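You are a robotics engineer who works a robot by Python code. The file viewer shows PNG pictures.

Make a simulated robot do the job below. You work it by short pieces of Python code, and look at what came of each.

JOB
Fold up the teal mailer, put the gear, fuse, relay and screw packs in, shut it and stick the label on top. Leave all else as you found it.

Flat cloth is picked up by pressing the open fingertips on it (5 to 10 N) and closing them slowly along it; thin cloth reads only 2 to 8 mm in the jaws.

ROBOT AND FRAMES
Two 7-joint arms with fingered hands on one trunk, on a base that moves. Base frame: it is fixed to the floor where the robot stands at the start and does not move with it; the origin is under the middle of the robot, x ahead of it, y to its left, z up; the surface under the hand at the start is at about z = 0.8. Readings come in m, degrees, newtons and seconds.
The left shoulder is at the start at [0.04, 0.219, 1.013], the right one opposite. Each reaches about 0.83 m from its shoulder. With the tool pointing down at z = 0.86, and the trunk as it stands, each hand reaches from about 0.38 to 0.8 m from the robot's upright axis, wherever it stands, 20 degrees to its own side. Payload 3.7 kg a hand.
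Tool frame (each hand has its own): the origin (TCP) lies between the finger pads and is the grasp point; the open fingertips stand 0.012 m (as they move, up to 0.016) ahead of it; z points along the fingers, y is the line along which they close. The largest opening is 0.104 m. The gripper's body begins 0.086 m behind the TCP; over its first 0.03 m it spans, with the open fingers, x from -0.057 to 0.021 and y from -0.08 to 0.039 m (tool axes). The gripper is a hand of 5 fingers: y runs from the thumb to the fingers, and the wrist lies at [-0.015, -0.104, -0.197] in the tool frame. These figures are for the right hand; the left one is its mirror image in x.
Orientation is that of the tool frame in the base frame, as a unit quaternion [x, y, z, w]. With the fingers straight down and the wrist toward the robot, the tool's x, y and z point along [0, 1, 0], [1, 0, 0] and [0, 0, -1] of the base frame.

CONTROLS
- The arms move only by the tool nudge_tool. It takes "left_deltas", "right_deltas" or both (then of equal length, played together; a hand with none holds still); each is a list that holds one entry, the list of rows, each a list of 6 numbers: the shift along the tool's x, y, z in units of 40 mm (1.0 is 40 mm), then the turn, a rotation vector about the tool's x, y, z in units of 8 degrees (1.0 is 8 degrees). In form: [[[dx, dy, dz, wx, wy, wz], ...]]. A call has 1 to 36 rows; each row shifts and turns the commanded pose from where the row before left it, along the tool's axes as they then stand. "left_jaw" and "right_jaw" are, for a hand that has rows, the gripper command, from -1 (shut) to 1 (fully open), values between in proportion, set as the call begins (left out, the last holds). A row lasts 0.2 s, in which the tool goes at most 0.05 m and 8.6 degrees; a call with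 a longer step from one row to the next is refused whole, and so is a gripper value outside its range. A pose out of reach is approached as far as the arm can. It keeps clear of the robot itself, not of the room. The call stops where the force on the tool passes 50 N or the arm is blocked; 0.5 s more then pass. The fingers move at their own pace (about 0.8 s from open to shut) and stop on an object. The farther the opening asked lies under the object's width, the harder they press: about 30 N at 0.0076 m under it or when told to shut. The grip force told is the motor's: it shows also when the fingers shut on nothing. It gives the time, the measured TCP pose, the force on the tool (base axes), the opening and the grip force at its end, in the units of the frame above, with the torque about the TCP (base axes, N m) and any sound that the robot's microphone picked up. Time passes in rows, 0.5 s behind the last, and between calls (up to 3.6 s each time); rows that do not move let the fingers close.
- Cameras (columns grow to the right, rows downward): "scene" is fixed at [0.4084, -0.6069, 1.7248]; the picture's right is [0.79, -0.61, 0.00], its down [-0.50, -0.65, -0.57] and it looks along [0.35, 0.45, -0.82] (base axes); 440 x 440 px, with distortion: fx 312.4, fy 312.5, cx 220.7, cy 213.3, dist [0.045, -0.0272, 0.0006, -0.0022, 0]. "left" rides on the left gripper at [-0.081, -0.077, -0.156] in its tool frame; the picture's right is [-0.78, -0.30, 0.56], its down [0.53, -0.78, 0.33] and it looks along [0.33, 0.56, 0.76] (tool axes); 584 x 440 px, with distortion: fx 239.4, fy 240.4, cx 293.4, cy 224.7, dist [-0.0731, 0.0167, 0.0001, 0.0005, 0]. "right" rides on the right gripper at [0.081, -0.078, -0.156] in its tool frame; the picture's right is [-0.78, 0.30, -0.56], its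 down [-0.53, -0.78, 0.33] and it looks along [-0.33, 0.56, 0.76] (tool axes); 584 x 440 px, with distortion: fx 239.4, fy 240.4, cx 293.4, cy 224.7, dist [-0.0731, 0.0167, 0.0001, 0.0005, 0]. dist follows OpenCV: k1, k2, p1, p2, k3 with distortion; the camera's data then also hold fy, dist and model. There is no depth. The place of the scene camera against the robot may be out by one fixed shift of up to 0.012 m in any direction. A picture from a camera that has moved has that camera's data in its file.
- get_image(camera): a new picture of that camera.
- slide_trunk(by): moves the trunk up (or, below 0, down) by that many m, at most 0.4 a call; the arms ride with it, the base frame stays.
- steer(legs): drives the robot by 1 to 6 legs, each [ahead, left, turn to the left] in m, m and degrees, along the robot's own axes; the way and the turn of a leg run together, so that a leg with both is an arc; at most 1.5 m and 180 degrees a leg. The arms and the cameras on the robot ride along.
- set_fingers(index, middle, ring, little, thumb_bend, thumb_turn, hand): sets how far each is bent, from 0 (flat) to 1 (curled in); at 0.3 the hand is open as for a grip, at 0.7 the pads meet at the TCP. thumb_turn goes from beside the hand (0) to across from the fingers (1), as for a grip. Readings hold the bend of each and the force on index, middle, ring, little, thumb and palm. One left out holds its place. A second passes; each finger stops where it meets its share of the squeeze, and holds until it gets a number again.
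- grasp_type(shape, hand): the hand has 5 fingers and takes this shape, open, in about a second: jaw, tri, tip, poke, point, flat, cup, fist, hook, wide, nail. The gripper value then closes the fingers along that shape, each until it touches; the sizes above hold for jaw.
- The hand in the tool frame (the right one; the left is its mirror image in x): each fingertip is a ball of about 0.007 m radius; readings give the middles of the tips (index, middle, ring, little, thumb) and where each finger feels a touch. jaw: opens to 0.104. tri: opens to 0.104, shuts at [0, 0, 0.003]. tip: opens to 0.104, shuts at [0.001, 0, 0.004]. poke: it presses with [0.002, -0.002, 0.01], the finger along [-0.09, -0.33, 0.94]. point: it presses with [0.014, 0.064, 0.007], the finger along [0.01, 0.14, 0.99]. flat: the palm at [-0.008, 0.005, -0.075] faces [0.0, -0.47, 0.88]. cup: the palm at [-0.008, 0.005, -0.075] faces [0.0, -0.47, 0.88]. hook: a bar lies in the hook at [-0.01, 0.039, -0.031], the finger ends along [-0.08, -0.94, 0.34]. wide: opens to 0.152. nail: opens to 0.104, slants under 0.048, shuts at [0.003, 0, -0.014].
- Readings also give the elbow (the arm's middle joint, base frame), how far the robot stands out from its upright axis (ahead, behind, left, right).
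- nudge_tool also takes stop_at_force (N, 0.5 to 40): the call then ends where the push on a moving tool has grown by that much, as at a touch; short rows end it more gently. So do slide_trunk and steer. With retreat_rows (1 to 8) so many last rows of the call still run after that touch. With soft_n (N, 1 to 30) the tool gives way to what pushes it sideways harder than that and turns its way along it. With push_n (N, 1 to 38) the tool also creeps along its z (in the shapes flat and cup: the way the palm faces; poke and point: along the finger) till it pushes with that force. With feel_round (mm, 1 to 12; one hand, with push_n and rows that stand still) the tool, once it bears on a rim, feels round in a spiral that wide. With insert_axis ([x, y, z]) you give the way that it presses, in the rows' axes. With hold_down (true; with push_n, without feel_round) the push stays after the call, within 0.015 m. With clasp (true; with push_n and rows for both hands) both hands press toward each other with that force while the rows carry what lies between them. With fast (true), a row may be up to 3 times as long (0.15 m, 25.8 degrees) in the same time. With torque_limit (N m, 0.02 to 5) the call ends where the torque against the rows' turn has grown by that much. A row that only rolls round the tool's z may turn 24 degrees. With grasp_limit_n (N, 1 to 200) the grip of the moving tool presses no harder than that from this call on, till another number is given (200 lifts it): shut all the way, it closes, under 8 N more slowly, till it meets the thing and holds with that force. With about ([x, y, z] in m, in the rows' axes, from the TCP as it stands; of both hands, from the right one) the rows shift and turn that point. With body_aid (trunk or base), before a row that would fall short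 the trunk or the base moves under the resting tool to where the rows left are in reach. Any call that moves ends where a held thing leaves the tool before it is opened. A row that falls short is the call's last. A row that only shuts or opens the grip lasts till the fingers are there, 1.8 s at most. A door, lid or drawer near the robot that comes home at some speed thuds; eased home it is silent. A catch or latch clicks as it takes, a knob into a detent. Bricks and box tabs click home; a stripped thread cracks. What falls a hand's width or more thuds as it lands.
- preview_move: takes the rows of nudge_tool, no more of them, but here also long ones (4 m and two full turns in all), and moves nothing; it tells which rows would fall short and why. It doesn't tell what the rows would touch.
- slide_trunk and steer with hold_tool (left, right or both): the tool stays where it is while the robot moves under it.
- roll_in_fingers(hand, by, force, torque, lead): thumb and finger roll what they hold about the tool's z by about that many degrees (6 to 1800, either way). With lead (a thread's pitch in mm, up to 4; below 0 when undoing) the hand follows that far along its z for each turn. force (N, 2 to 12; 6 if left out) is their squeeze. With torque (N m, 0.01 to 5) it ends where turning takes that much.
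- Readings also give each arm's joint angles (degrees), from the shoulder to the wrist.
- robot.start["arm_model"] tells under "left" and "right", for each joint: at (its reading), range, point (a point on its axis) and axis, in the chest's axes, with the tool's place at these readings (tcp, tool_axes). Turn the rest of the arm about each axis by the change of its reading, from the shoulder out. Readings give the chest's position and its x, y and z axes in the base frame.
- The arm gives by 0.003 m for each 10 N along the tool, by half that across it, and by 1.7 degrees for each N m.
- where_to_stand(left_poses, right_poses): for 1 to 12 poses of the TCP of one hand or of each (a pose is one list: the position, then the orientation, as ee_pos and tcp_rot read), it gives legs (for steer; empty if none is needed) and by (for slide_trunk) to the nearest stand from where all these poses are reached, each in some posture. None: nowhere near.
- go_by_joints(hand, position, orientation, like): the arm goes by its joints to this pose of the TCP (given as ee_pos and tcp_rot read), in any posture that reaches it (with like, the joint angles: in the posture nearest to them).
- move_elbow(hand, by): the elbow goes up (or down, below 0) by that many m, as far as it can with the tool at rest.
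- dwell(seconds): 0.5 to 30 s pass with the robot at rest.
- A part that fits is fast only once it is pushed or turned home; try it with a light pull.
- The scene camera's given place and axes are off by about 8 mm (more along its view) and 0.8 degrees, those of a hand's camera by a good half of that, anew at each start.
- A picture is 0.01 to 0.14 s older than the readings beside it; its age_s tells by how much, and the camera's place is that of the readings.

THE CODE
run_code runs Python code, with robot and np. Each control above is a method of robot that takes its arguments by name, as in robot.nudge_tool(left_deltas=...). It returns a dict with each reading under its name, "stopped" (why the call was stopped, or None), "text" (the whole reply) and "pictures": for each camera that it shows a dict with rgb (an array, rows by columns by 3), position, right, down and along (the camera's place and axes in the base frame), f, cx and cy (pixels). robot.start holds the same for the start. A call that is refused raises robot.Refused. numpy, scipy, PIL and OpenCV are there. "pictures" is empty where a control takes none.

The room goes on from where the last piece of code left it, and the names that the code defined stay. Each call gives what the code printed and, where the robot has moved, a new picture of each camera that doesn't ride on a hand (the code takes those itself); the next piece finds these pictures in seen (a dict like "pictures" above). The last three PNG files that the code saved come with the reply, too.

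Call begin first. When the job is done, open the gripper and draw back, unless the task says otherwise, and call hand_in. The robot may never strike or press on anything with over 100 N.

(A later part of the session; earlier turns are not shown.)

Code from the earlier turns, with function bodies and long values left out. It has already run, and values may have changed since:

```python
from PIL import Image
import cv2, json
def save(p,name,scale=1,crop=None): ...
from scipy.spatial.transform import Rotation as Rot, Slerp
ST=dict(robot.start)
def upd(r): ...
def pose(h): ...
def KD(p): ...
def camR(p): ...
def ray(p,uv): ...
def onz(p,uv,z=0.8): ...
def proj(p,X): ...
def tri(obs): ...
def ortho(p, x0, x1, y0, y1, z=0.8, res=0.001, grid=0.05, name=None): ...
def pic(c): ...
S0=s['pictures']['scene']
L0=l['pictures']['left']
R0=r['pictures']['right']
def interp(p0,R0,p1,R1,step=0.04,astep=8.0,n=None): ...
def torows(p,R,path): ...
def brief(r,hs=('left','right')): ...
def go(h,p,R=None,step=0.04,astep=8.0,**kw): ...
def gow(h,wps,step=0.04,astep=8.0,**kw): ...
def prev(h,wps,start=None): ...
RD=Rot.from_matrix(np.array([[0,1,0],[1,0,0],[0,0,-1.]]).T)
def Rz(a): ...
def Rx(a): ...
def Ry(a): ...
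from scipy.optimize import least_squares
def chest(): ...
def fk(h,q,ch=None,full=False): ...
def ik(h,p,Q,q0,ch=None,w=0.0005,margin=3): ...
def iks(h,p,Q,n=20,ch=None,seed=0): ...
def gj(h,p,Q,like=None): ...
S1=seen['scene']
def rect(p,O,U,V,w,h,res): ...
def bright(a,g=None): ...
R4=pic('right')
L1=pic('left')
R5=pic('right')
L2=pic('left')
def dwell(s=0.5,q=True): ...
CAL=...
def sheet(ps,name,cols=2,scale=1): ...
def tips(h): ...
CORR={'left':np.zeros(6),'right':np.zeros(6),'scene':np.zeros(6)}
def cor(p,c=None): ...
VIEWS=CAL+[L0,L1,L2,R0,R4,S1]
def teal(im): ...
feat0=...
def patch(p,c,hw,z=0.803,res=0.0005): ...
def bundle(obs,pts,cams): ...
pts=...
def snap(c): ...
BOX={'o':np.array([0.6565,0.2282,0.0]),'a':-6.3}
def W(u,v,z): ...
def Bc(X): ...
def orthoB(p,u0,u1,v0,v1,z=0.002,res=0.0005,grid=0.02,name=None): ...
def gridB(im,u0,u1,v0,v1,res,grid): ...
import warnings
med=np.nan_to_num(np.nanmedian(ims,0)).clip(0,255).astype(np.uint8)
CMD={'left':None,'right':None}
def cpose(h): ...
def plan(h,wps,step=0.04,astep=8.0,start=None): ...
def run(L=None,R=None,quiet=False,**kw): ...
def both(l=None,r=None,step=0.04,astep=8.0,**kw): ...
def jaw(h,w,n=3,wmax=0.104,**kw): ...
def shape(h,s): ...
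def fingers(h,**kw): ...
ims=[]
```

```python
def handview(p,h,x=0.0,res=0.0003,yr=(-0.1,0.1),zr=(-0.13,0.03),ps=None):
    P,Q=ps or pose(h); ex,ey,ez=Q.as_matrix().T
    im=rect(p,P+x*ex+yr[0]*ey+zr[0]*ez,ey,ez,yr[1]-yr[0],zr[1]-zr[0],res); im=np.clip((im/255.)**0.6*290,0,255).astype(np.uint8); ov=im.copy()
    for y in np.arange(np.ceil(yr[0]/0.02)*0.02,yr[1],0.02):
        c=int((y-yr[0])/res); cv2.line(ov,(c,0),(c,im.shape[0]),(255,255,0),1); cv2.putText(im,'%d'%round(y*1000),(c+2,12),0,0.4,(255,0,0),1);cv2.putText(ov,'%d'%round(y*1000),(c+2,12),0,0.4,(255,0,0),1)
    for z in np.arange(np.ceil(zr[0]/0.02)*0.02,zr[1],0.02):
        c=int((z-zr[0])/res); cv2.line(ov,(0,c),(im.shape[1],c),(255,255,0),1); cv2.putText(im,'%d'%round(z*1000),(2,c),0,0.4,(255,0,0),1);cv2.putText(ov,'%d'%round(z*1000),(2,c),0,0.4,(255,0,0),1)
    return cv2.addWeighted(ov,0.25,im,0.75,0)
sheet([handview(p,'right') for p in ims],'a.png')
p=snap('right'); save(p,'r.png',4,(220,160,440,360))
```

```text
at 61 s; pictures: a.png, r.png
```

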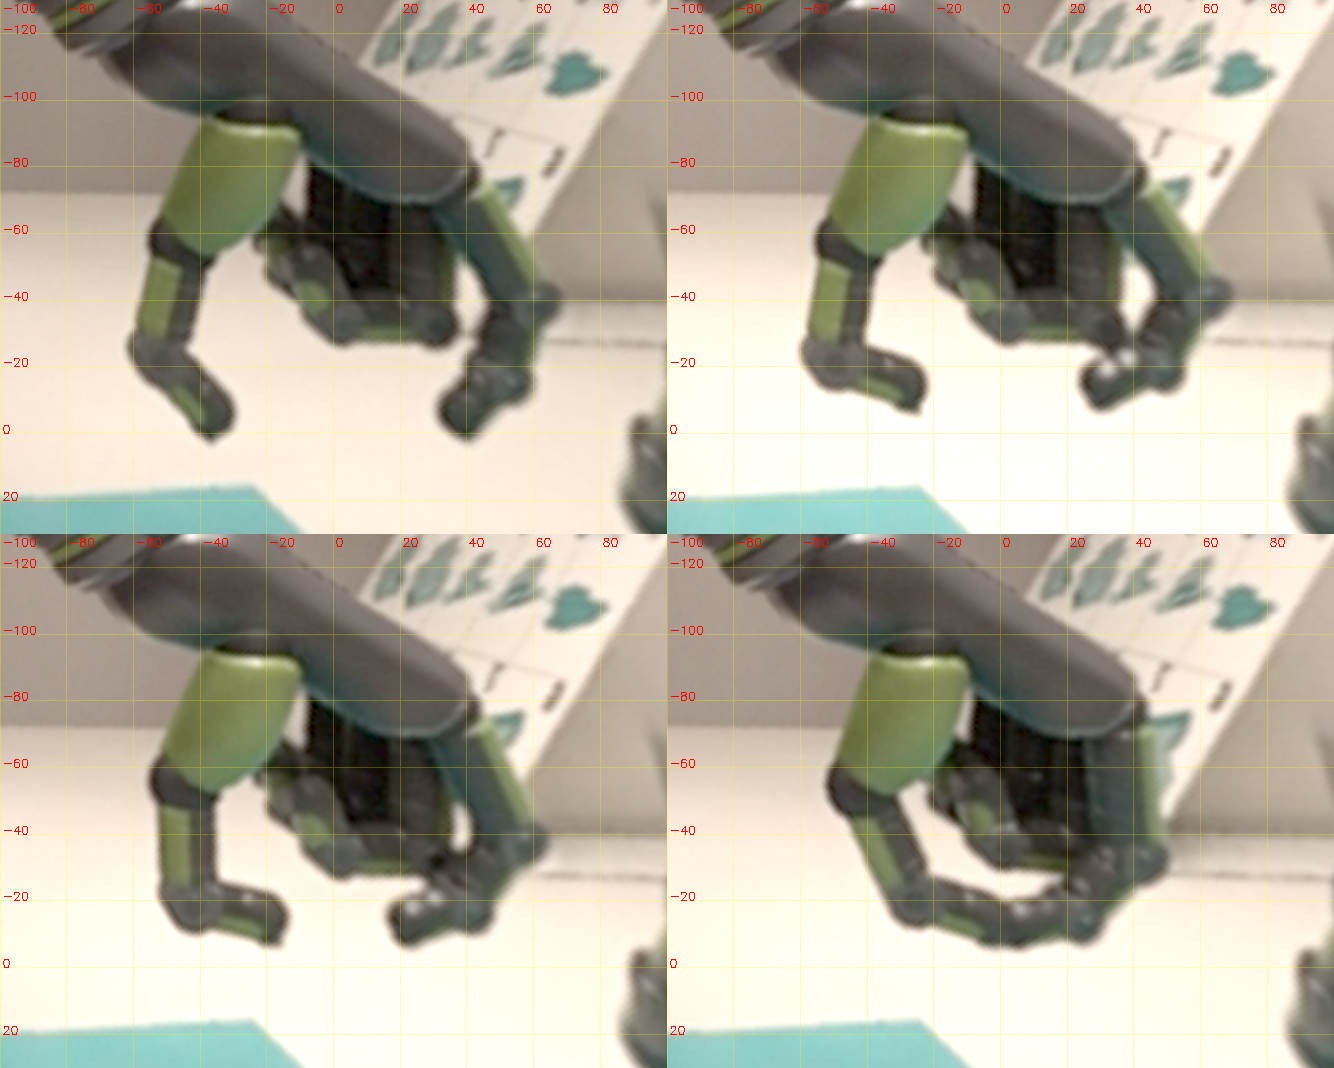

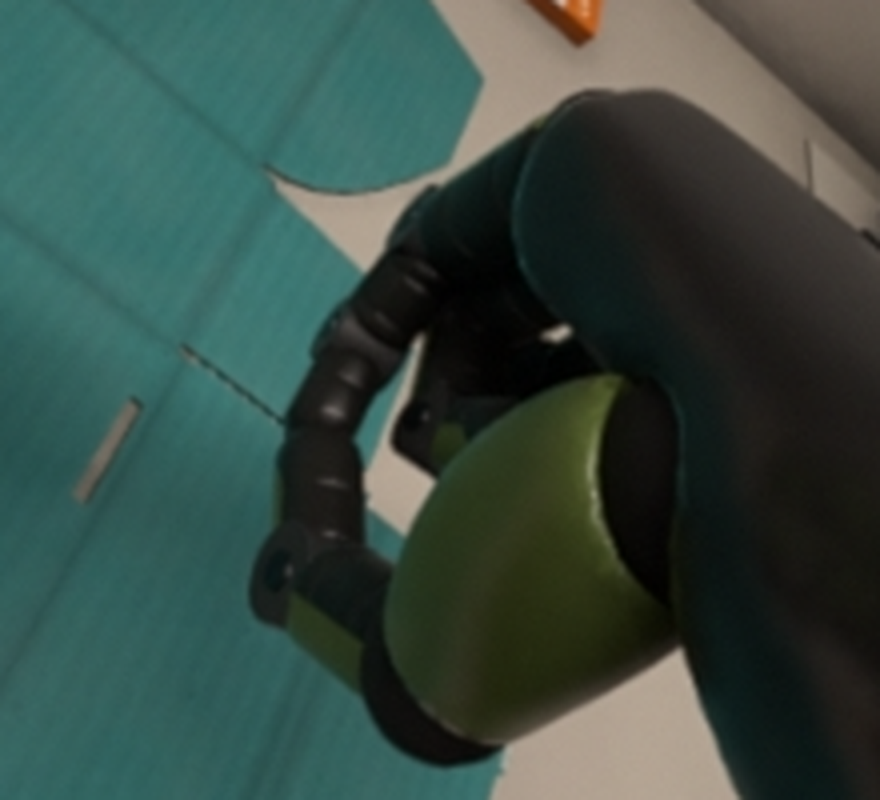

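```python
def QB(yaw=0,pitch=0,roll=0):
    # pitch>0: fingers side goes down (hand steeper); roll about the heading
    return Rz(BOX['a']+yaw)*Ry(pitch)*Rx(roll)*RD
def at(uvz,Q,pt):
    return (W(*[x/1000 for x in uvz])-Q.apply(np.array(pt)),Q)
def tipsB(h): return np.array([Bc(x) for x in tips(h)]).__mul__(1000).round(1)
def tip(h,i): return np.array(ST[h+'_fingertips'][i])
def FB(h): return Rz(-BOX['a']).apply(ST[h+'_wrist_force']).round(1)
def mv(h,uvz,Q,pt,**kw):
    p,Q=at(uvz,Q,pt); return go(h,p,Q,**kw)
shape('left','poke'); print(ST['left_fingertips'],ST['left_bend'])
r=upd(robot.steer(legs=[[-0.06,0,0]])); CMD={'left':None,'right':None}
jaw('right',0.045,quiet=True)
fingers('right',index=0.0); print(ST['right_fingertips'],ST['right_bend'])
QL=QB(-70); QR=QB(0)
both(at((25,60,40),QL,tip('left',0)),at((-178,-40,40),QR,tip('right',4)))
print(tipsB('left'),tipsB('right'))
sheet([snap('left'),snap('right')],'a.png')
```

```text
[[-0.0031, -0.0053, 0.0012], [0.01, -0.0027, -0.042], [0.025, -0.0073, -0.0493], [0.0389, -0.0095, -0.0574], [-0.0156, 0.0025, -0.0358]] [0.72, 0.9, 0.91, 0.93, 1.0, 0.86]
[[0.0094, 0.06, -0.0067], [-0.0088, -0.0023, -0.0464], [-0.0245, -0.0071, -0.0558], [-0.0369, -0.0079, -0.0611], [0.0009, -0.0303, -0.0149]] [0.33, 0.93, 0.95, 0.96, 0.4, 1.0]
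t=68.2 stop=None
  l p=[0.6868 0.2822 0.8448] F=[1.1, -0.1, 0.3] w=0.0001 ff=[0.0, 0.1, 0.0, 0.0, 0.0, 0.0]
  r p=[0.5027 0.2034 0.8247] F=[0.0, 0.5, 0.0] w=0.1115 ff=[0.1, 0.1, 0.0, 0.0, 0.0, 0.1]
  err left [ 0.0004 -0.0024  0.0009] 0.4 [ 85.   4. -55.  30.  87. -80. -55.]
  err right [ 0.0011  0.0003 -0.0014] 0.5 [  80.   26.  -77.  117.   48. -102.   87.]
[[ 25.7  57.7  40.9]
 [ 35.1  65.5  91. ]
 [ 48.9  73.2  99.7]
 [ 60.   79.1 106. ]
 [ 20.8  59.2  85.3]] [[ -52.   -27.6   48.2]
 [-149.2  -49.2   70.1]
 [-153.9  -64.9   79.5]
 [-154.7  -77.3   84.8]
 [-177.   -39.7   38.4]]
at 68 s; pictures: scene, a.png
```

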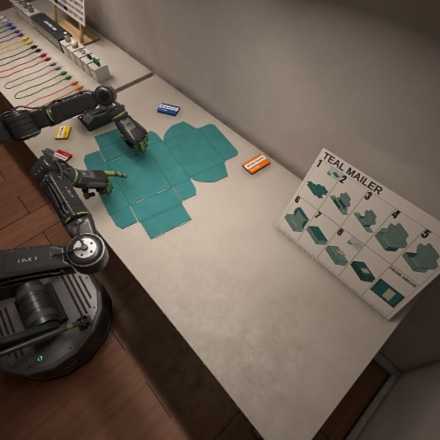

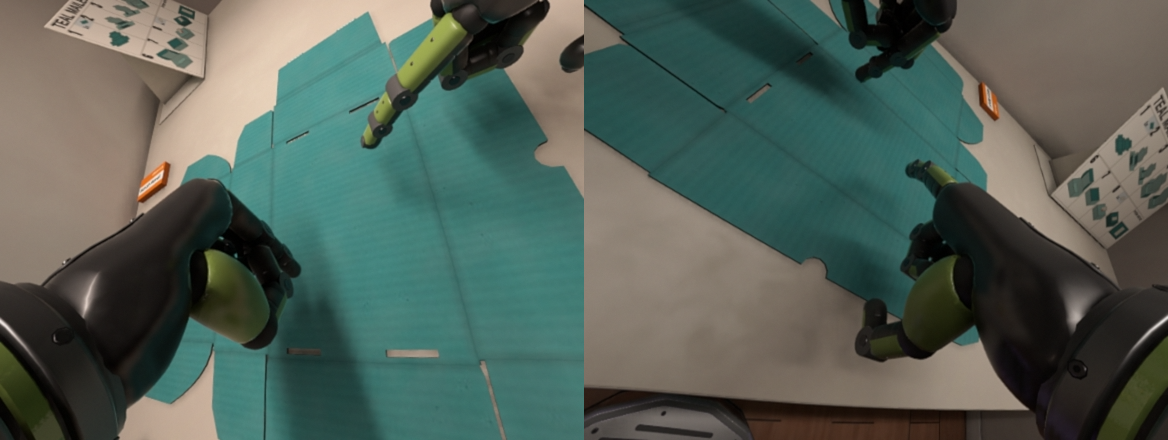

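```python
fingers('right',index=0.93); dwell(0.6)
mv('left',(20,55,14),QL,tip('left',0))
def press(h,F=8,maxd=0.02):
    p,Q=cpose(h)
    r=go(h,p-np.array([0,0,maxd]),Q,step=0.002,stop_at_force=F,quiet=True)
    print('press',h,r['stopped'] is not None,FB(h),ST[h+'_finger forces']); return r
press('left',8); print(tipsB('left')[0])
mv('right',(-175,-40,14),QR,tip('right',4))
press('right',1.5); print(tipsB('right')[4],FB('left'))
def zoom(p,X,hw=60,scale=5):
    c=proj(p,X)[0]; M=np.array([[scale,0,scale*(hw-c[0])],[0,scale,scale*(hw-c[1])]],float)
    return cv2.warpAffine(np.clip((p['rgb']/255.)**0.7*270,0,255).astype(np.uint8),M,(2*hw*scale,2*hw*scale),flags=cv2.INTER_CUBIC)
sheet([zoom(snap(c),tips('right')[4]) for c in('left','right')],'a.png')
```

```text
t=71.0 stop=None
  l p=[0.6807 0.2793 0.8201] F=[-0.3, -0.1, -0.1] w=0.0001 ff=[0.1, 0.0, 0.0, 0.0, 0.1, 0.0]
  err left [-0.0002 -0.0008  0.0022] 0.4 [ 81.   6. -55.  35.  86. -78. -53.]
press left True [-0.   0.4  2.6] [2.3, 0.0, 0.1, 0.0, 0.1, 0.1]
[20.3 53.1 10.5]
t=73.7 stop=None
  r p=[0.5055 0.2015 0.7997] F=[0.7, 0.2, 0.2] w=0.0198 ff=[0.0, 0.1, 0.0, 0.0, 0.0, 0.0]
  err right [ 0.0009 -0.0013 -0.0004] 0.5 [  78.   27.  -79.  116.   44. -100.   87.]
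press right True [-0.1  0.9  0.6] [0.1, 0.0, 0.0, 0.1, 0.5, 0.0]
[-172.6  -40.6    8.6] [0.1 1.  2.2]
at 75 s; pictures: scene, a.png
```

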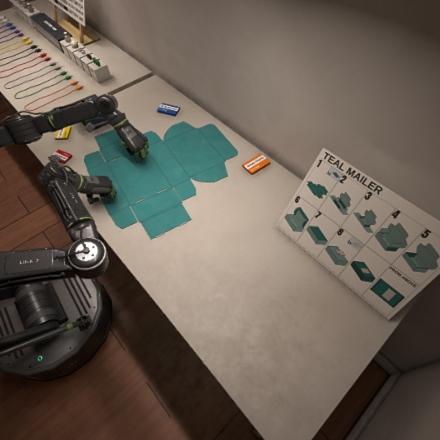

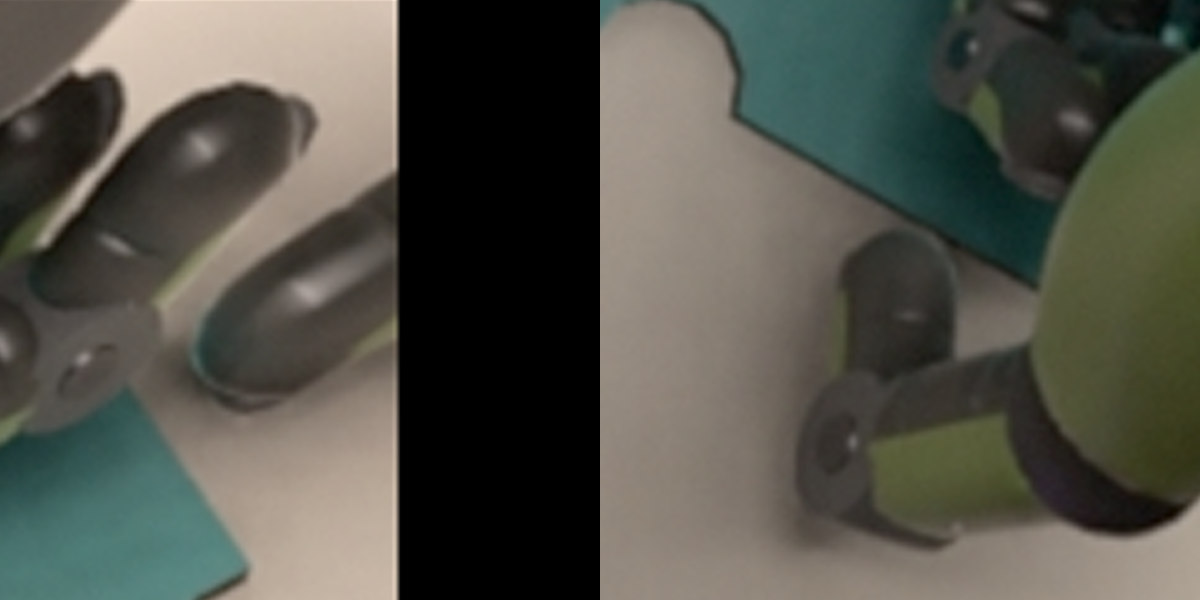

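```python
def rel(h,d,step=0.04,Q=None,**kw):
    p,C=cpose(h); return go(h,p+Rz(BOX['a']).apply(np.array(d,float)/1000),Q or C,step=step,**kw)
def hold(h,F=10,n=5):
    r=run(**{'L' if h=='left' else 'R':[cpose(h)]*n},push_n=F,hold_down=True,quiet=True); print('hold',h,FB(h),ST[h+'_finger forces'],r['stopped']); return r
hold('left',10); print(tipsB('left')[0])
rel('right',(0,0,-0.5),quiet=True)
for k in range(5):
    rel('right',(2.5,0,0),quiet=True); print(tipsB('right')[4],FB('right'),ST['right_finger forces'],FB('left'))
sheet([zoom(snap(c),tips('right')[4]) for c in('left','right')],'a.png')
```

```text
hold left [ 0.1 -0.9 10.2] [10.9, 0.0, 0.0, 0.1, 0.0, 0.1] None
[20.1 55.1 10. ]
[-171.5  -41.2    8. ] [-1.3 -0.2  1.4] [0.1, 0.0, 0.0, 0.1, 1.7, 0.0] [-0.6 -1.2 10.1]
[-169.8  -40.6    7.8] [-0.7 -0.5  2.5] [0.0, 0.0, 0.0, 0.0, 2.3, 0.1] [-0.7  0.1 11.4]
[-166.8  -40.     6.4] [-0.6 -0.6  1.7] [0.0, 0.1, 0.1, 0.1, 2.4, 0.1] [ 0.5 -0.9 11.2]
[-165.9  -40.1    6.3] [-4.6  0.4  3.5] [0.0, 0.0, 0.1, 0.1, 7.0, 0.0] [ 2.  -1.1 10. ]
[-164.2  -40.5    6.1] [-6.4 -1.5  4.3] [0.1, 0.0, 0.0, 0.0, 8.7, 0.1] [ 1.6 -1.  10.9]
at 80 s; pictures: scene, a.png
```

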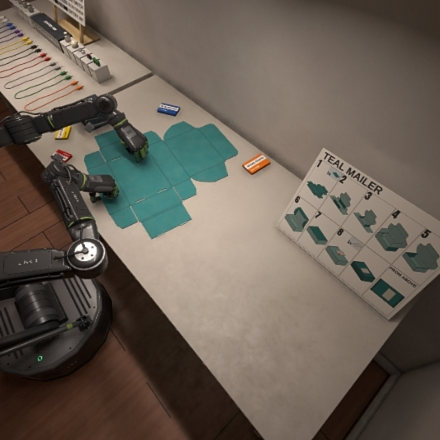

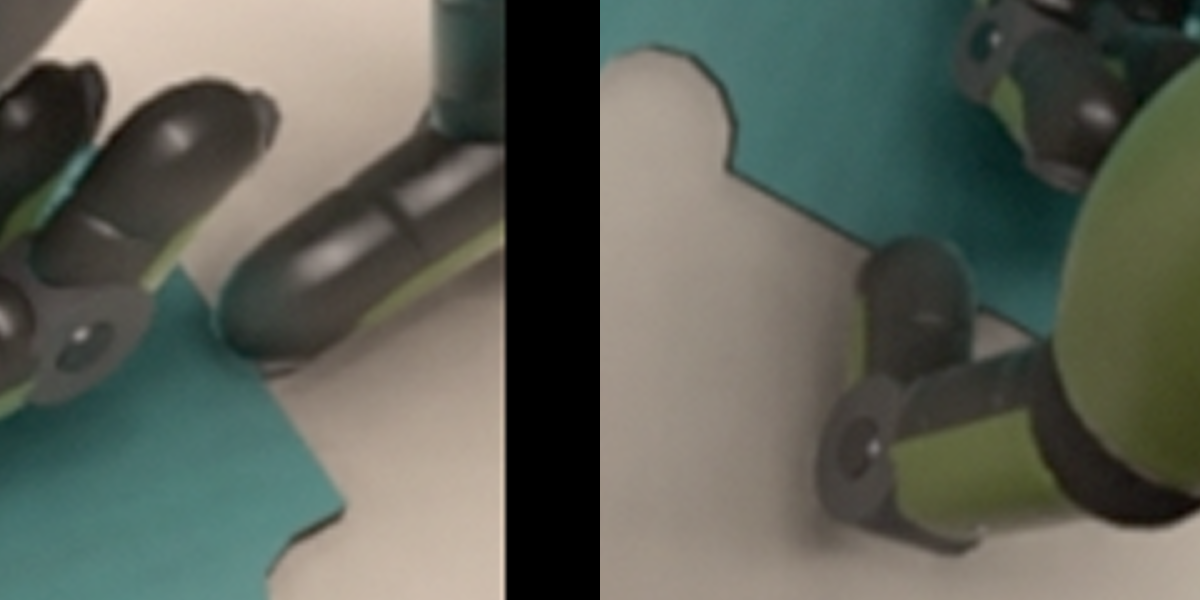

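```python
rel('right',(0,0,5),step=0.002,quiet=True); print(tipsB('right')[4],FB('right'),ST['right_finger forces'],FB('left'))
rel('right',(1.5,0,10),step=0.003,quiet=True); print(tipsB('right')[4],FB('right'),ST['right_finger forces'],FB('left'))
sheet([zoom(snap(c),tips('right')[4],100,3) for c in('left','right')],'a.png')
```

```text
[-164.5  -40.9    9.4] [-4.1  0.3 -1. ] [0.0, 0.0, 0.1, 0.0, 3.8, 0.0] [ 2.1 -0.3 10. ]
[-160.2  -39.4   20.9] [-0.  -0.5 -0.8] [0.1, 0.0, 0.0, 0.1, 0.0, 0.1] [ 0.7 -2.8  9.6]
at 84 s; pictures: scene, a.png
```

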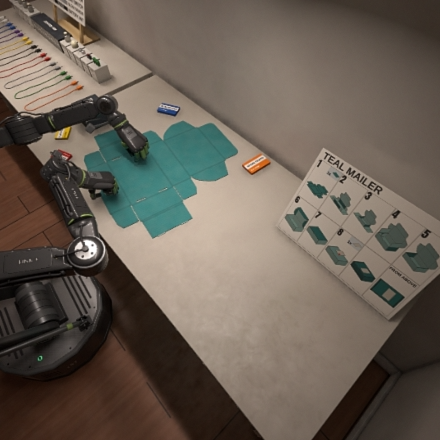

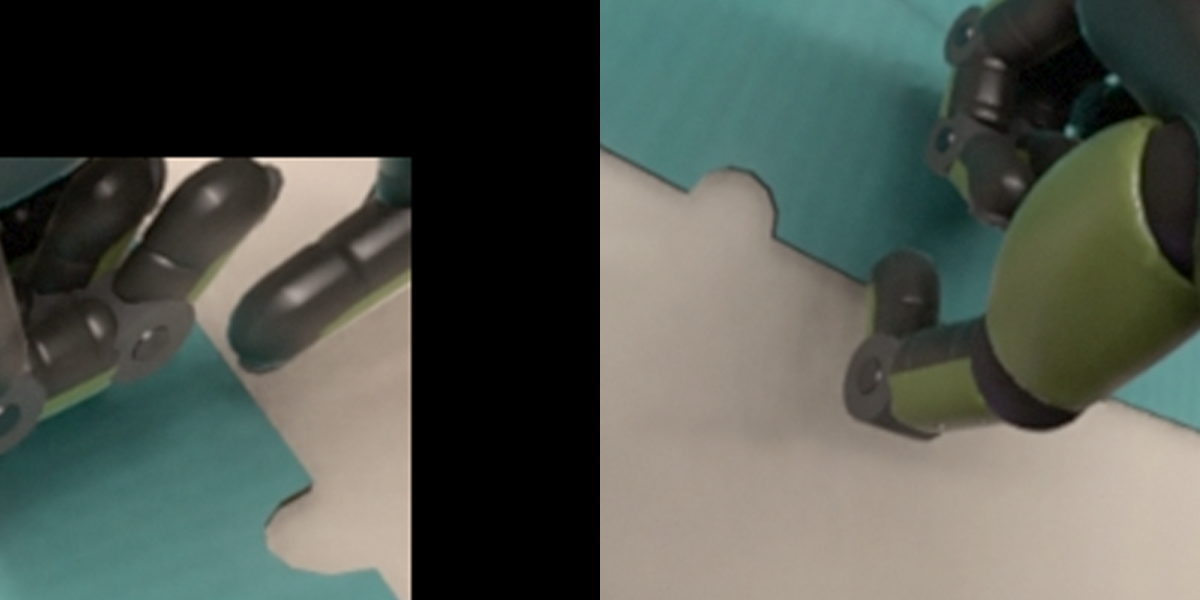

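```python
# panels: name -> (parent, hinge point (u,v), hinge axis, outline in flat coords mm)
def mir(o): return [(u,-v) for u,v in o]
PAN={}
PAN['base']=(None,None,None,[(-82,-126),(82,-126),(82,126),(-82,126)])
PAN['front']=('base',(-82,0),(0,1,0),[(-82,123),(-160,123),(-160,11),(-150,0),(-160,-11),(-160,-123),(-82,-123)])
PAN['back']=('base',(82,0),(0,-1,0),[(82,123),(160,123),(160,-123),(82,-123)])
PAN['lid']=('back',(160,0),(0,-1,0),[(160,115),(319,115),(319,-115),(160,-115)])
PAN['tuck']=('lid',(319,0),(0,-1,0),[(319,110),(368,110),(384,103),(391,86),(391,-86),(384,-103),(368,-110),(319,-110)])
for s,n in((1,'L'),(-1,'R')):
    f=(lambda o:o) if s>0 else mir
    PAN['fe'+n]=('front',(0,123*s),(s,0,0),f([(-85,123),(-85,197),(-88,200),(-141,200),(-154,175),(-158,123)]))
    PAN['be'+n]=('back',(0,123*s),(s,0,0),f([(85,123),(85,197),(88,200),(141,200),(154,175),(157,123)]))
    PAN['so'+n]=('base',(0,126*s),(s,0,0),f([(-83,126),(-83,205),(83,205),(83,126)]))
    PAN['st'+n]=('so'+n,(0,205*s),(s,0,0),f([(-79,205),(-79,212),(79,212),(79,205)]))
    PAN['si'+n]=('st'+n,(0,212*s),(s,0,0),f([(-79,212),(-76,287),(76,287),(79,212)]))
    PAN['lf'+n]=('lid',(0,115*s),(s,0,0),f([(161,115),(165,130),(177,148),(200,167),(229,183),(289,183),(312,115)]))
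ANG={k:0.0 for k in PAN}
def panT(k,ang):
    par,hp,ax,_=PAN[k]
    if par is None: return np.eye(3),np.zeros(3)
    R,t=panT(par,ang); Ri=Rot.from_rotvec(np.array(ax)*np.radians(ang[k])).as_matrix(); p=np.array([hp[0],hp[1],1.5])
    return R@Ri,R@(p-Ri@p)+t
def panP(k,uv,ang=None,n=0):
    R,t=panT(k,ang or ANG); uv=np.atleast_2d(np.array(uv,float)); return np.c_[uv,np.full(len(uv),1.5+n)]@R.T+t
def Wm(X,box=None):
    b=box or BOX; return b['o']+Rz(b['a']).apply(np.array(X,float)/1000)+np.array([0,0,0.801])
def overlay(p,ang=None,scale=2,ks=None,gam=0.75):
    im=cv2.resize(np.clip((p['rgb']/255.)**gam*265,0,255).astype(np.uint8),None,fx=scale,fy=scale,interpolation=cv2.INTER_CUBIC)
    for k in ks or PAN:
        o=panP(k,PAN[k][3],ang); 
        for a,b in zip(o,np.roll(o,-1,0)):
            uv=proj(p,Wm(np.linspace(a,b,12)))
            for x,y in zip(uv[:-1],uv[1:]):
                if min(x.min(),y.min())>-500: cv2.line(im,tuple(np.round((x+0.5)*scale-0.5).astype(int)),tuple(np.round((y+0.5)*scale-0.5).astype(int)),(255,60,60),1,cv2.LINE_AA)
    return im
def look(cs=('left','right'),ov=True,scale=2):
    global P
    P={c:snap(c) for c in cs}
    for c in cs: Image.fromarray(overlay(P[c],scale=scale,ks=None if ov else ['base'])).save(c+'.png')
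look()
```

```text
at 84 s; pictures: left.png, right.png
```

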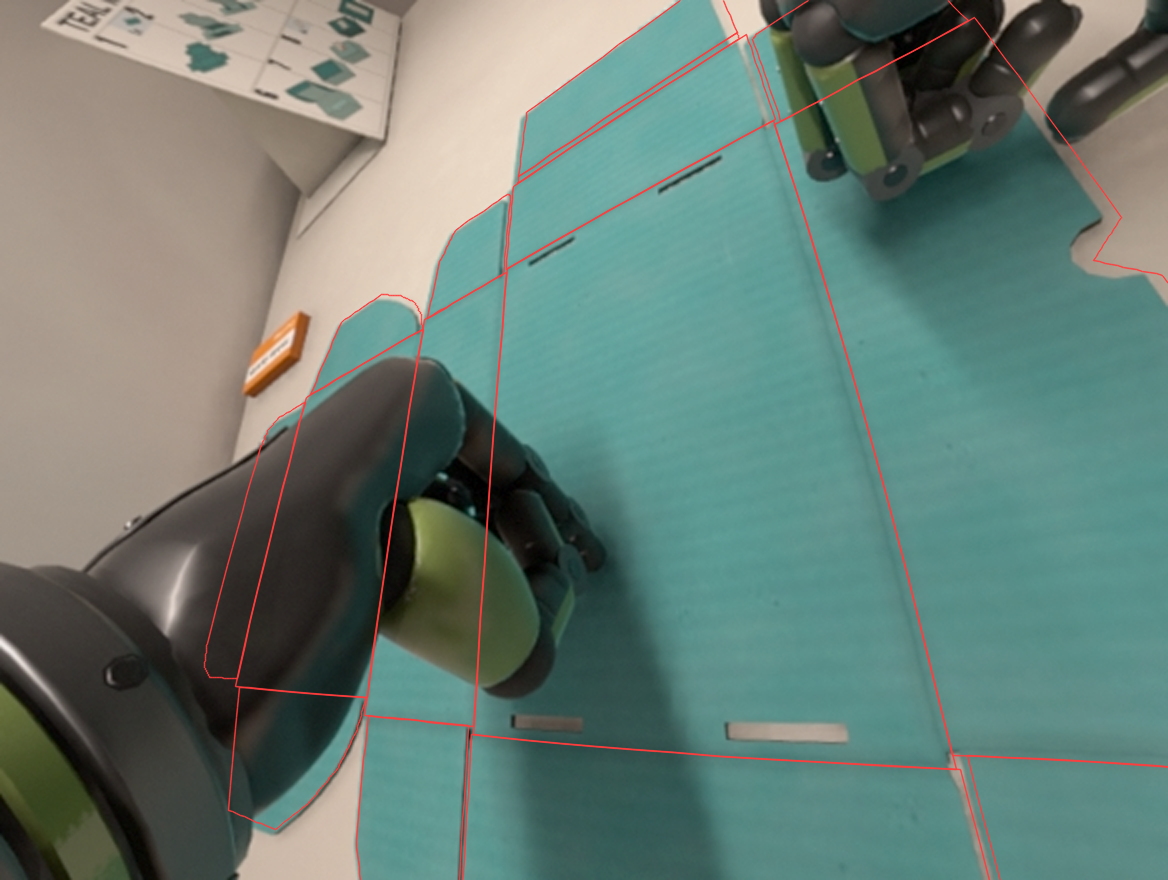

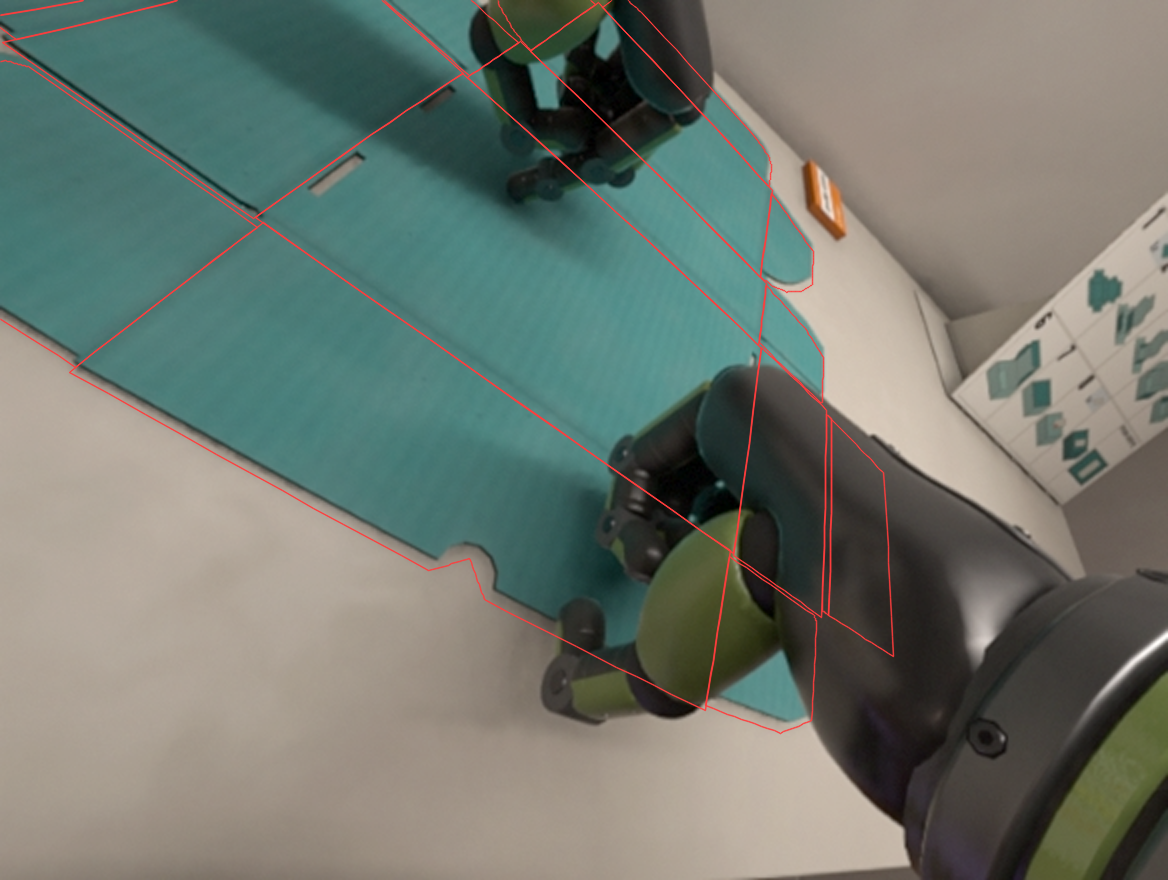

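```python
def masks(p):
    im=cv2.GaussianBlur(p['rgb'],(0,0),0.6).astype(np.float32); R,G,B=im[...,0],im[...,1],im[...,2]; s=im.sum(2)+1
    t=((G-R)/s>0.085)&((B-R)/s>0.06)&(s>70)&((G-B)/s>-0.03)
    bg=((R-G)/s>0.005)&((R-B)/s<0.16)&(s>(235 if p['cam']!='right' else 190))
    kn=(t|bg).astype(np.uint8); kn=cv2.morphologyEx(kn,cv2.MORPH_CLOSE,np.ones((4,4),np.uint8))
    soft=np.clip(((G-R)/s+0.02)/0.13,0,1); 
    dark=(s<(110 if p['cam']!='right' else 80))&~t
    kn[cv2.dilate(dark.astype(np.uint8),np.ones((2,2),np.uint8))>0]=0
    return soft*(kn>0),kn.astype(np.float32)
DENSE={k:np.vstack([np.linspace(a,b,6)[:-1] for a,b in zip(np.array(v[3],float),np.roll(np.array(v[3],float),-1,0))]) for k,v in PAN.items()}
def render(p,ang,box,ss=3):
    H,Wd=p['rgb'].shape[:2]; m=np.zeros((H*ss,Wd*ss),np.uint8)
    for k in PAN:
        uv=proj(p,Wm(panP(k,DENSE[k],ang),box)); uv=uv[uv[:,0]>-5000]
        if len(uv)>2: cv2.fillPoly(m,[np.round(((uv+0.5)*ss-0.5)*16).astype(np.int32)],255,cv2.LINE_8,4)
    return cv2.resize(m,(Wd,H),interpolation=cv2.INTER_AREA).astype(np.float32)/255
def fit(ps,keys=(),box=True,clicks=(),sig=(6,2),apply=True,wc=3.0):
    ps=list(ps); M=[masks(p) for p in ps]; keys=list(keys)
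    def unpack(x):
        b=dict(BOX); a=dict(ANG)
        if box: b={'o':BOX['o']+np.array([x[0],x[1],0])/1000,'a':BOX['a']+x[2]/3}
        for i,k in enumerate(keys): a[k]=ANG[k]+x[3+i]
        return a,b
    x=np.zeros(3+len(keys))
    for sg in sig:
        def f(x):
            a,b=unpack(x); out=[0.01*x]
            for p,(t,kn) in zip(ps,M):
                st=max(1,int(sg)); out.append(cv2.GaussianBlur((render(p,a,b)-t)*kn,(0,0),sg)[::st,::st].ravel())
            for p,k,uv,px in clicks: out.append(wc*(proj(p,Wm(panP(k,uv,a),b))[0]-np.array(px)))
            return np.concatenate(out)
        for it in range(7):
            r0=f(x); J=np.stack([(f(x+0.8*e)-r0)/0.8 if (box or i>2) else 0*r0 for i,e in enumerate(np.eye(len(x)))],1)
            dx=-np.linalg.solve(J.T@J+1e-3*np.eye(len(x)),J.T@r0); dx*=min(1,15/max(1e-9,np.abs(dx).max()))
            for al in(2,1,0.5,0.25):
                if (f(x+al*dx)**2).sum()<(r0**2).sum(): x=x+al*dx;break
            else: break
            if np.abs(dx).max()<0.15: break
    a,b=unpack(x); print('fit',b['o'][:2].round(4),round(b['a'],2),{k:round(a[k],1) for k in keys},'cost',round(float((r0**2).sum()),1))
    if apply: BOX.update(b); ANG.update(a)
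import time;t0=time.time()
fit([P['left'],P['right'],snap('scene')],['front']); print(time.time()-t0)
sheet([np.uint8(np.stack([render(p,ANG,BOX),*masks(p)],2)*255) for p in P.values()],'a.png')
print(tipsB('right')[4])
```

```text
fit [0.657  0.2286] -5.5 {'front': np.float64(1.2)} cost 537.6
3.8178298473358154
[-164.7  -38.6   20.9]
at 84 s; pictures: a.png
```

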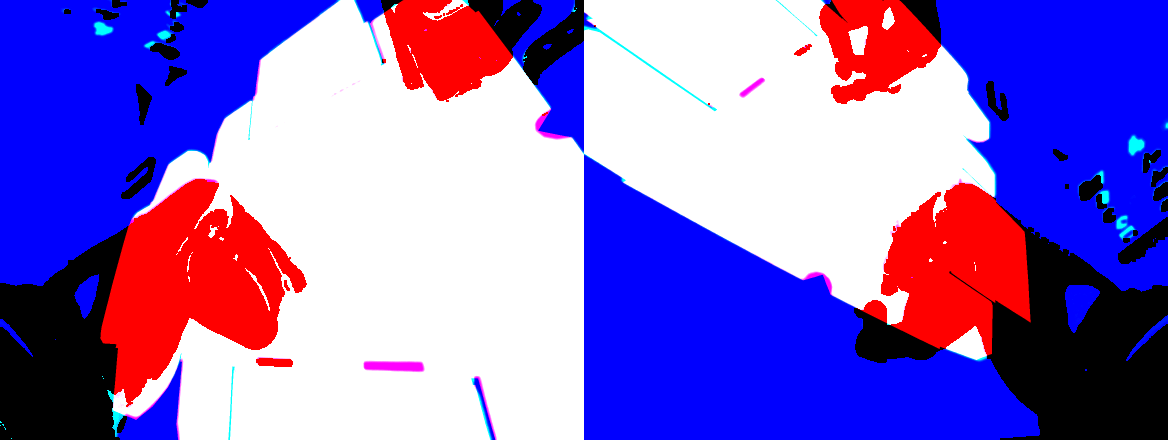

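```python
PAN['front']=('base',(-82,0),(0,1,0),[(-82,123),(-160,123),(-160,11),(-152,8),(-149,0),(-152,-8),(-160,-11),(-160,-123),(-82,-123)])
DENSE={k:np.vstack([np.linspace(a,b,6)[:-1] for a,b in zip(np.array(v[3],float),np.roll(np.array(v[3],float),-1,0))]) for k,v in PAN.items()}
ANG['front']=0
hold('left',20)
QR=QB(0,-6)
mv('right',(-174,-36,13),QR,tip('right',4),quiet=True)
press('right',1.5); rel('right',(0,0,-1.2),quiet=True)
for k in range(8):
    rel('right',(2,0,0),quiet=True); F=FB('right'); print(tipsB('right')[4],F,ST['right_finger forces'][4],FB('left'))
    if F[0]<-5: break
sheet([zoom(snap(c),tips('right')[4],40,7) for c in('left','right')],'a.png')
```

```text
hold left [ 1.8 -5.7 19.4] [19.6, 0.0, 0.0, 0.0, 0.0, 0.1] None
press right True [ 0.2 -0.3  0. ] [0.0, 0.0, 0.1, 0.1, 0.1, 0.0]
[-173.1  -35.4    7.7] [0.1 0.6 1.8] 1.7 [ 1.4 -4.5 19.6]
[-172.1  -33.4    6.8] [-0.5 -0.2  1.3] 1.7 [ 1.6 -4.3 19. ]
[-169.6  -34.9    8. ] [-1.1  0.1  1.4] 1.7 [ 1.7 -4.2 19.1]
[-168.6  -34.4    5.9] [-2.   1.2  1.9] 2.8 [ 1.9 -3.3 19.8]
[-168.1  -34.4    6.1] [-3.2  0.1  1.9] 4.4 [ 1.1 -2.9 18.8]
[-168.6  -35.     6.8] [-7.  -0.7  2.8] 10.5 [ 3.2 -3.2 17.8]
at 91 s; pictures: scene, a.png
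```

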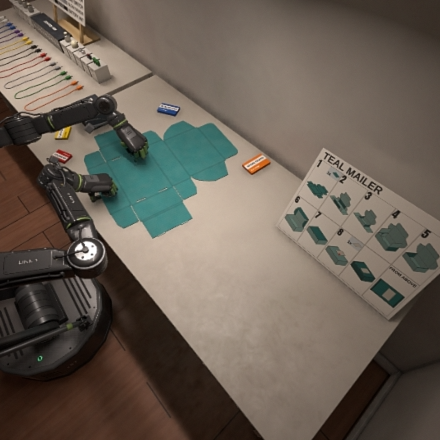

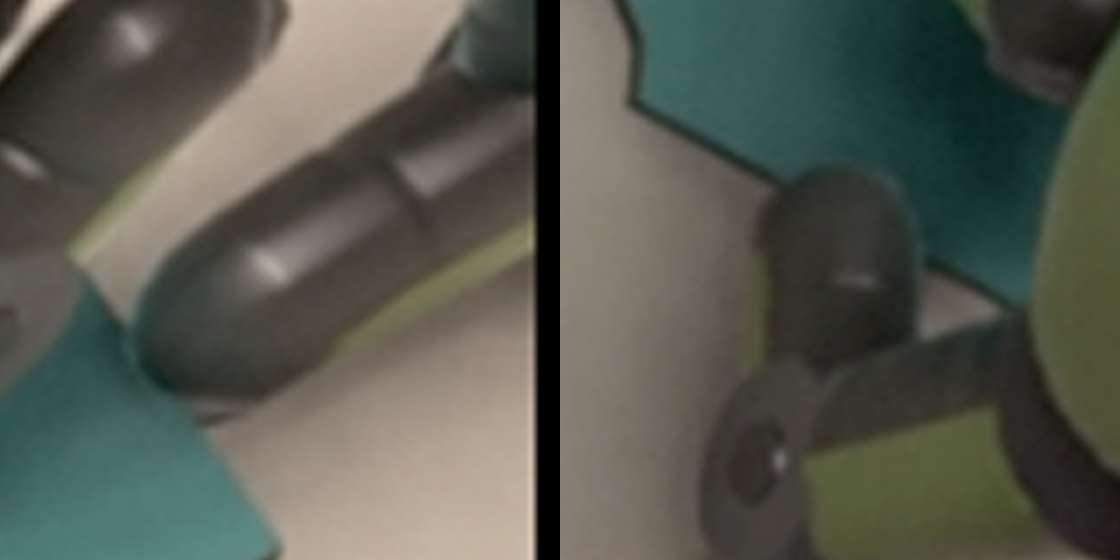

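```python
def arcf(h,hinge,axis,steps,Fr=5,pt=None,k=0.35,turn=0.0,verbose=True):
    # rotate contact point about hinge (box mm), keeping radial push Fr
    hinge=np.array(hinge,float); axis=np.array(axis,float)
    pt=np.array(pt)
    for d in steps:
        p,Q=cpose(h); X=Bc(p+Q.apply(pt))*1000; rv=X-hinge; ax=axis*(rv@axis); rv=rv-ax; rr=np.linalg.norm(rv); er=rv/rr
        F=FB(h); dr=np.clip(k*(F@er-Fr),-1.5,1.5)
        path=[]; n=max(1,int(np.ceil(abs(d)/2.5)))
        for j in range(1,n+1):
            Rj=Rot.from_rotvec(axis*np.radians(d*j/n)); Xn=hinge+ax+Rj.apply(er)*(rr+dr*min(1,2*j/n))
            Qj=Rot.from_rotvec(Rz(BOX['a']).apply(axis)*np.radians(turn*d*j/n))*Q
            path.append(at(Xn,Qj,pt))
        r=run(**{'L' if h=='left' else 'R':path},quiet=True)
        er=Rj.apply(er); F=FB(h); et=np.cross(axis,er)
        if verbose: print('pt',Xn.round(1),'r %.1f ang %.0f'%(rr+dr,np.degrees(np.arctan2(er[2],np.hypot(er[0],er[1])))),'Fr %.1f Ft %.1f'%(F@er,F@et),'ff',max(ST[h+'_finger forces']),r['stopped'] or '')
        if r['stopped']: break
p,Q=pose('right'); ptn=tip('right',4)+Q.inv().apply(Rz(BOX['a']).apply([0.007,0,-0.005]))
arcf('right',(-82,0,1.5),(0,1,0),[3,3,4,5,5],Fr=6,pt=ptn)
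sheet([zoom(snap(c),tips('right')[4],100,3) for c in('left','right')],'a.png')
```

```text
pt [-159.6  -36.6    4.8] r 77.7 ang 2 Fr 3.6 Ft -1.2 ff 3.7 
pt [-158.5  -36.6    8.8] r 76.8 ang 5 Fr 4.9 Ft -0.9 ff 5.4 
pt [-157.4  -36.6   14. ] r 76.4 ang 9 Fr 4.7 Ft -2.4 ff 5.2 
pt [-155.6  -36.6   20.4] r 76.0 ang 14 Fr 5.5 Ft -3.3 ff 5.6 
pt [-153.5  -36.6   26.7] r 75.8 ang 19 Fr 0.1 Ft -0.0 ff 0.1
at 95 s; pictures: scene, a.png
```

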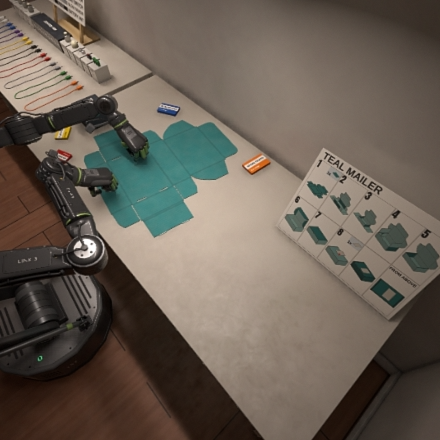

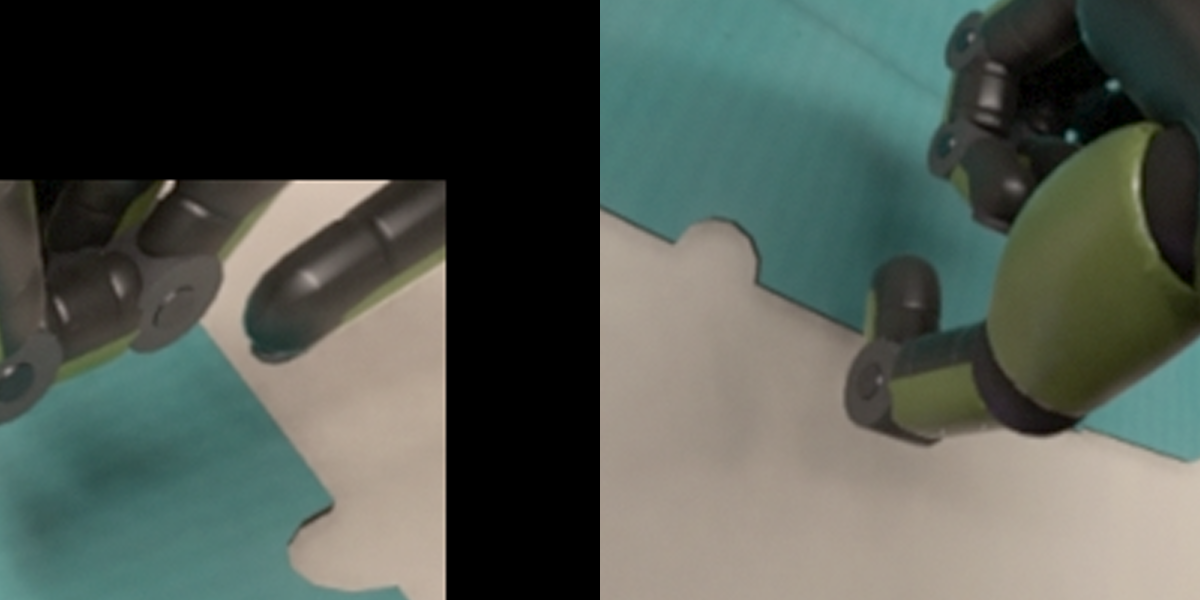

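```python
look(); fit([P['left'],P['right'],snap('scene')],['front'])
for pit in(-20,-40):
    p,Q=at((-160,-36,25),QB(0,pit),tip('right',4)); q,e=ik('right',p,Q,ST['right_joint angles']); print(q.round(),e,fk('right',q,full=True)[2][[3,5]])
```

```text
fit [0.6576 0.2295] -4.77 {'front': np.float64(2.0)} cost 457.1
[  77.   26.  -85.  122.   23. -100.   90.] 7.773732048800267e-07 [[ 0.3627 -0.0903  0.9489]
 [ 0.3616  0.2023  0.9726]]
[  77.   25.  -98.  126.   -3. -106.   97.] 1.947636722237154e-06 [[ 0.3636 -0.0836  0.9404]
 [ 0.3196  0.2058  0.9184]]
at 95 s; pictures: left.png, right.png
```

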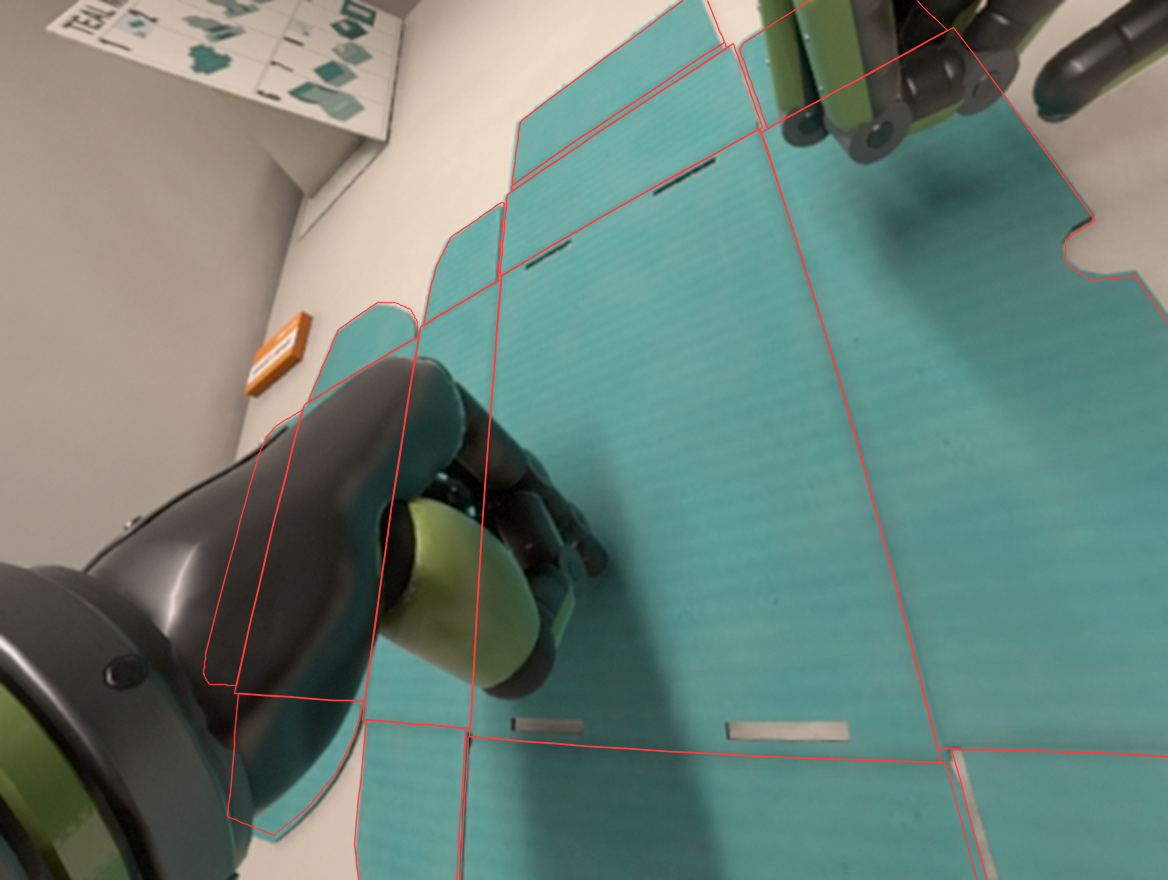

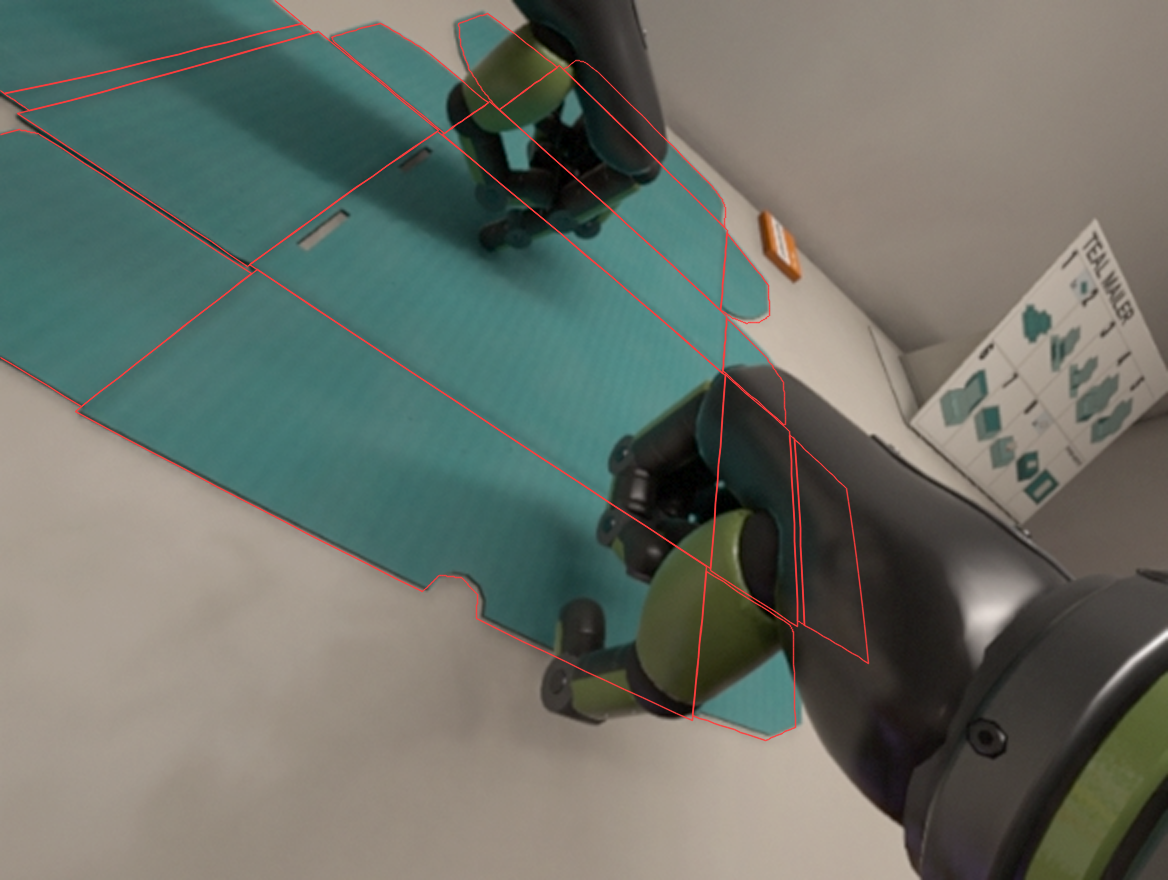

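```python
def engage(h,uvz,Q,i,d,F=5,maxn=10):
    mv(h,uvz,Q,tip(h,i),quiet=True)
    press(h,1.5); rel(h,(0,0,-1.2),quiet=True); d=np.array(d,float)
    for k in range(maxn):
        rel(h,1.5*d,quiet=True); f=FB(h)
        if f@d<-F: break
    print('engaged',k,tipsB(h)[i],f,ST[h+'_finger forces'])
    p,Q=pose(h); return tip(h,i)+Q.inv().apply(Rz(BOX['a']).apply(0.006*d+np.array([0,0,-0.005])))
QR=QB(0,-6)
mv('right',(-178,25,30),QR,tip('right',4))
ptn=engage('right',(-174,25,13),QR,4,(1,0,0))
arcf('right',(-82,0,1.5),(0,1,0),[3,3,3,3,3],Fr=6,pt=ptn,turn=-2.2)
sheet([zoom(snap(c),tips('right')[4],100,3) for c in('left','right')],'a.png')
```

```text
t=96.0 stop=None
  r p=[0.5137 0.2681 0.8192] F=[-0.1, 0.4, -0.7] w=0.0200 ff=[0.0, 0.0, 0.0, 0.0, 0.1, 0.0]
  err right [ 0.0004  0.0022 -0.0008] 0.4 [  79.   14.  -80.  110.   38. -103.   89.]
press right True [-1.1  0.3  0.7] [0.0, 0.1, 0.0, 0.0, 0.2, 0.1]
engaged 5 [-165.8   23.6    8.2] [-5.2 -1.1  4.5] [0.0, 0.0, 0.0, 0.0, 6.5, 0.0]
pt [-159.5   24.9    4. ] r 77.6 ang 2 Fr 4.3 Ft -0.1 ff 4.8 
pt [-158.7   24.9    8. ] r 77.0 ang 5 Fr 5.7 Ft -2.3 ff 5.9 
pt [-158.2   24.9   12. ] r 76.9 ang 8 Fr 6.7 Ft -1.6 ff 7.3 
pt [-157.8   24.9   16. ] r 77.1 ang 11 Fr 5.8 Ft -2.5 ff 6.1 
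pt [-156.8   24.9   19.9] r 77.1 ang 14 Fr 7.1 Ft -3.9 ff 7.6
at 106 s; pictures: scene, a.png
```

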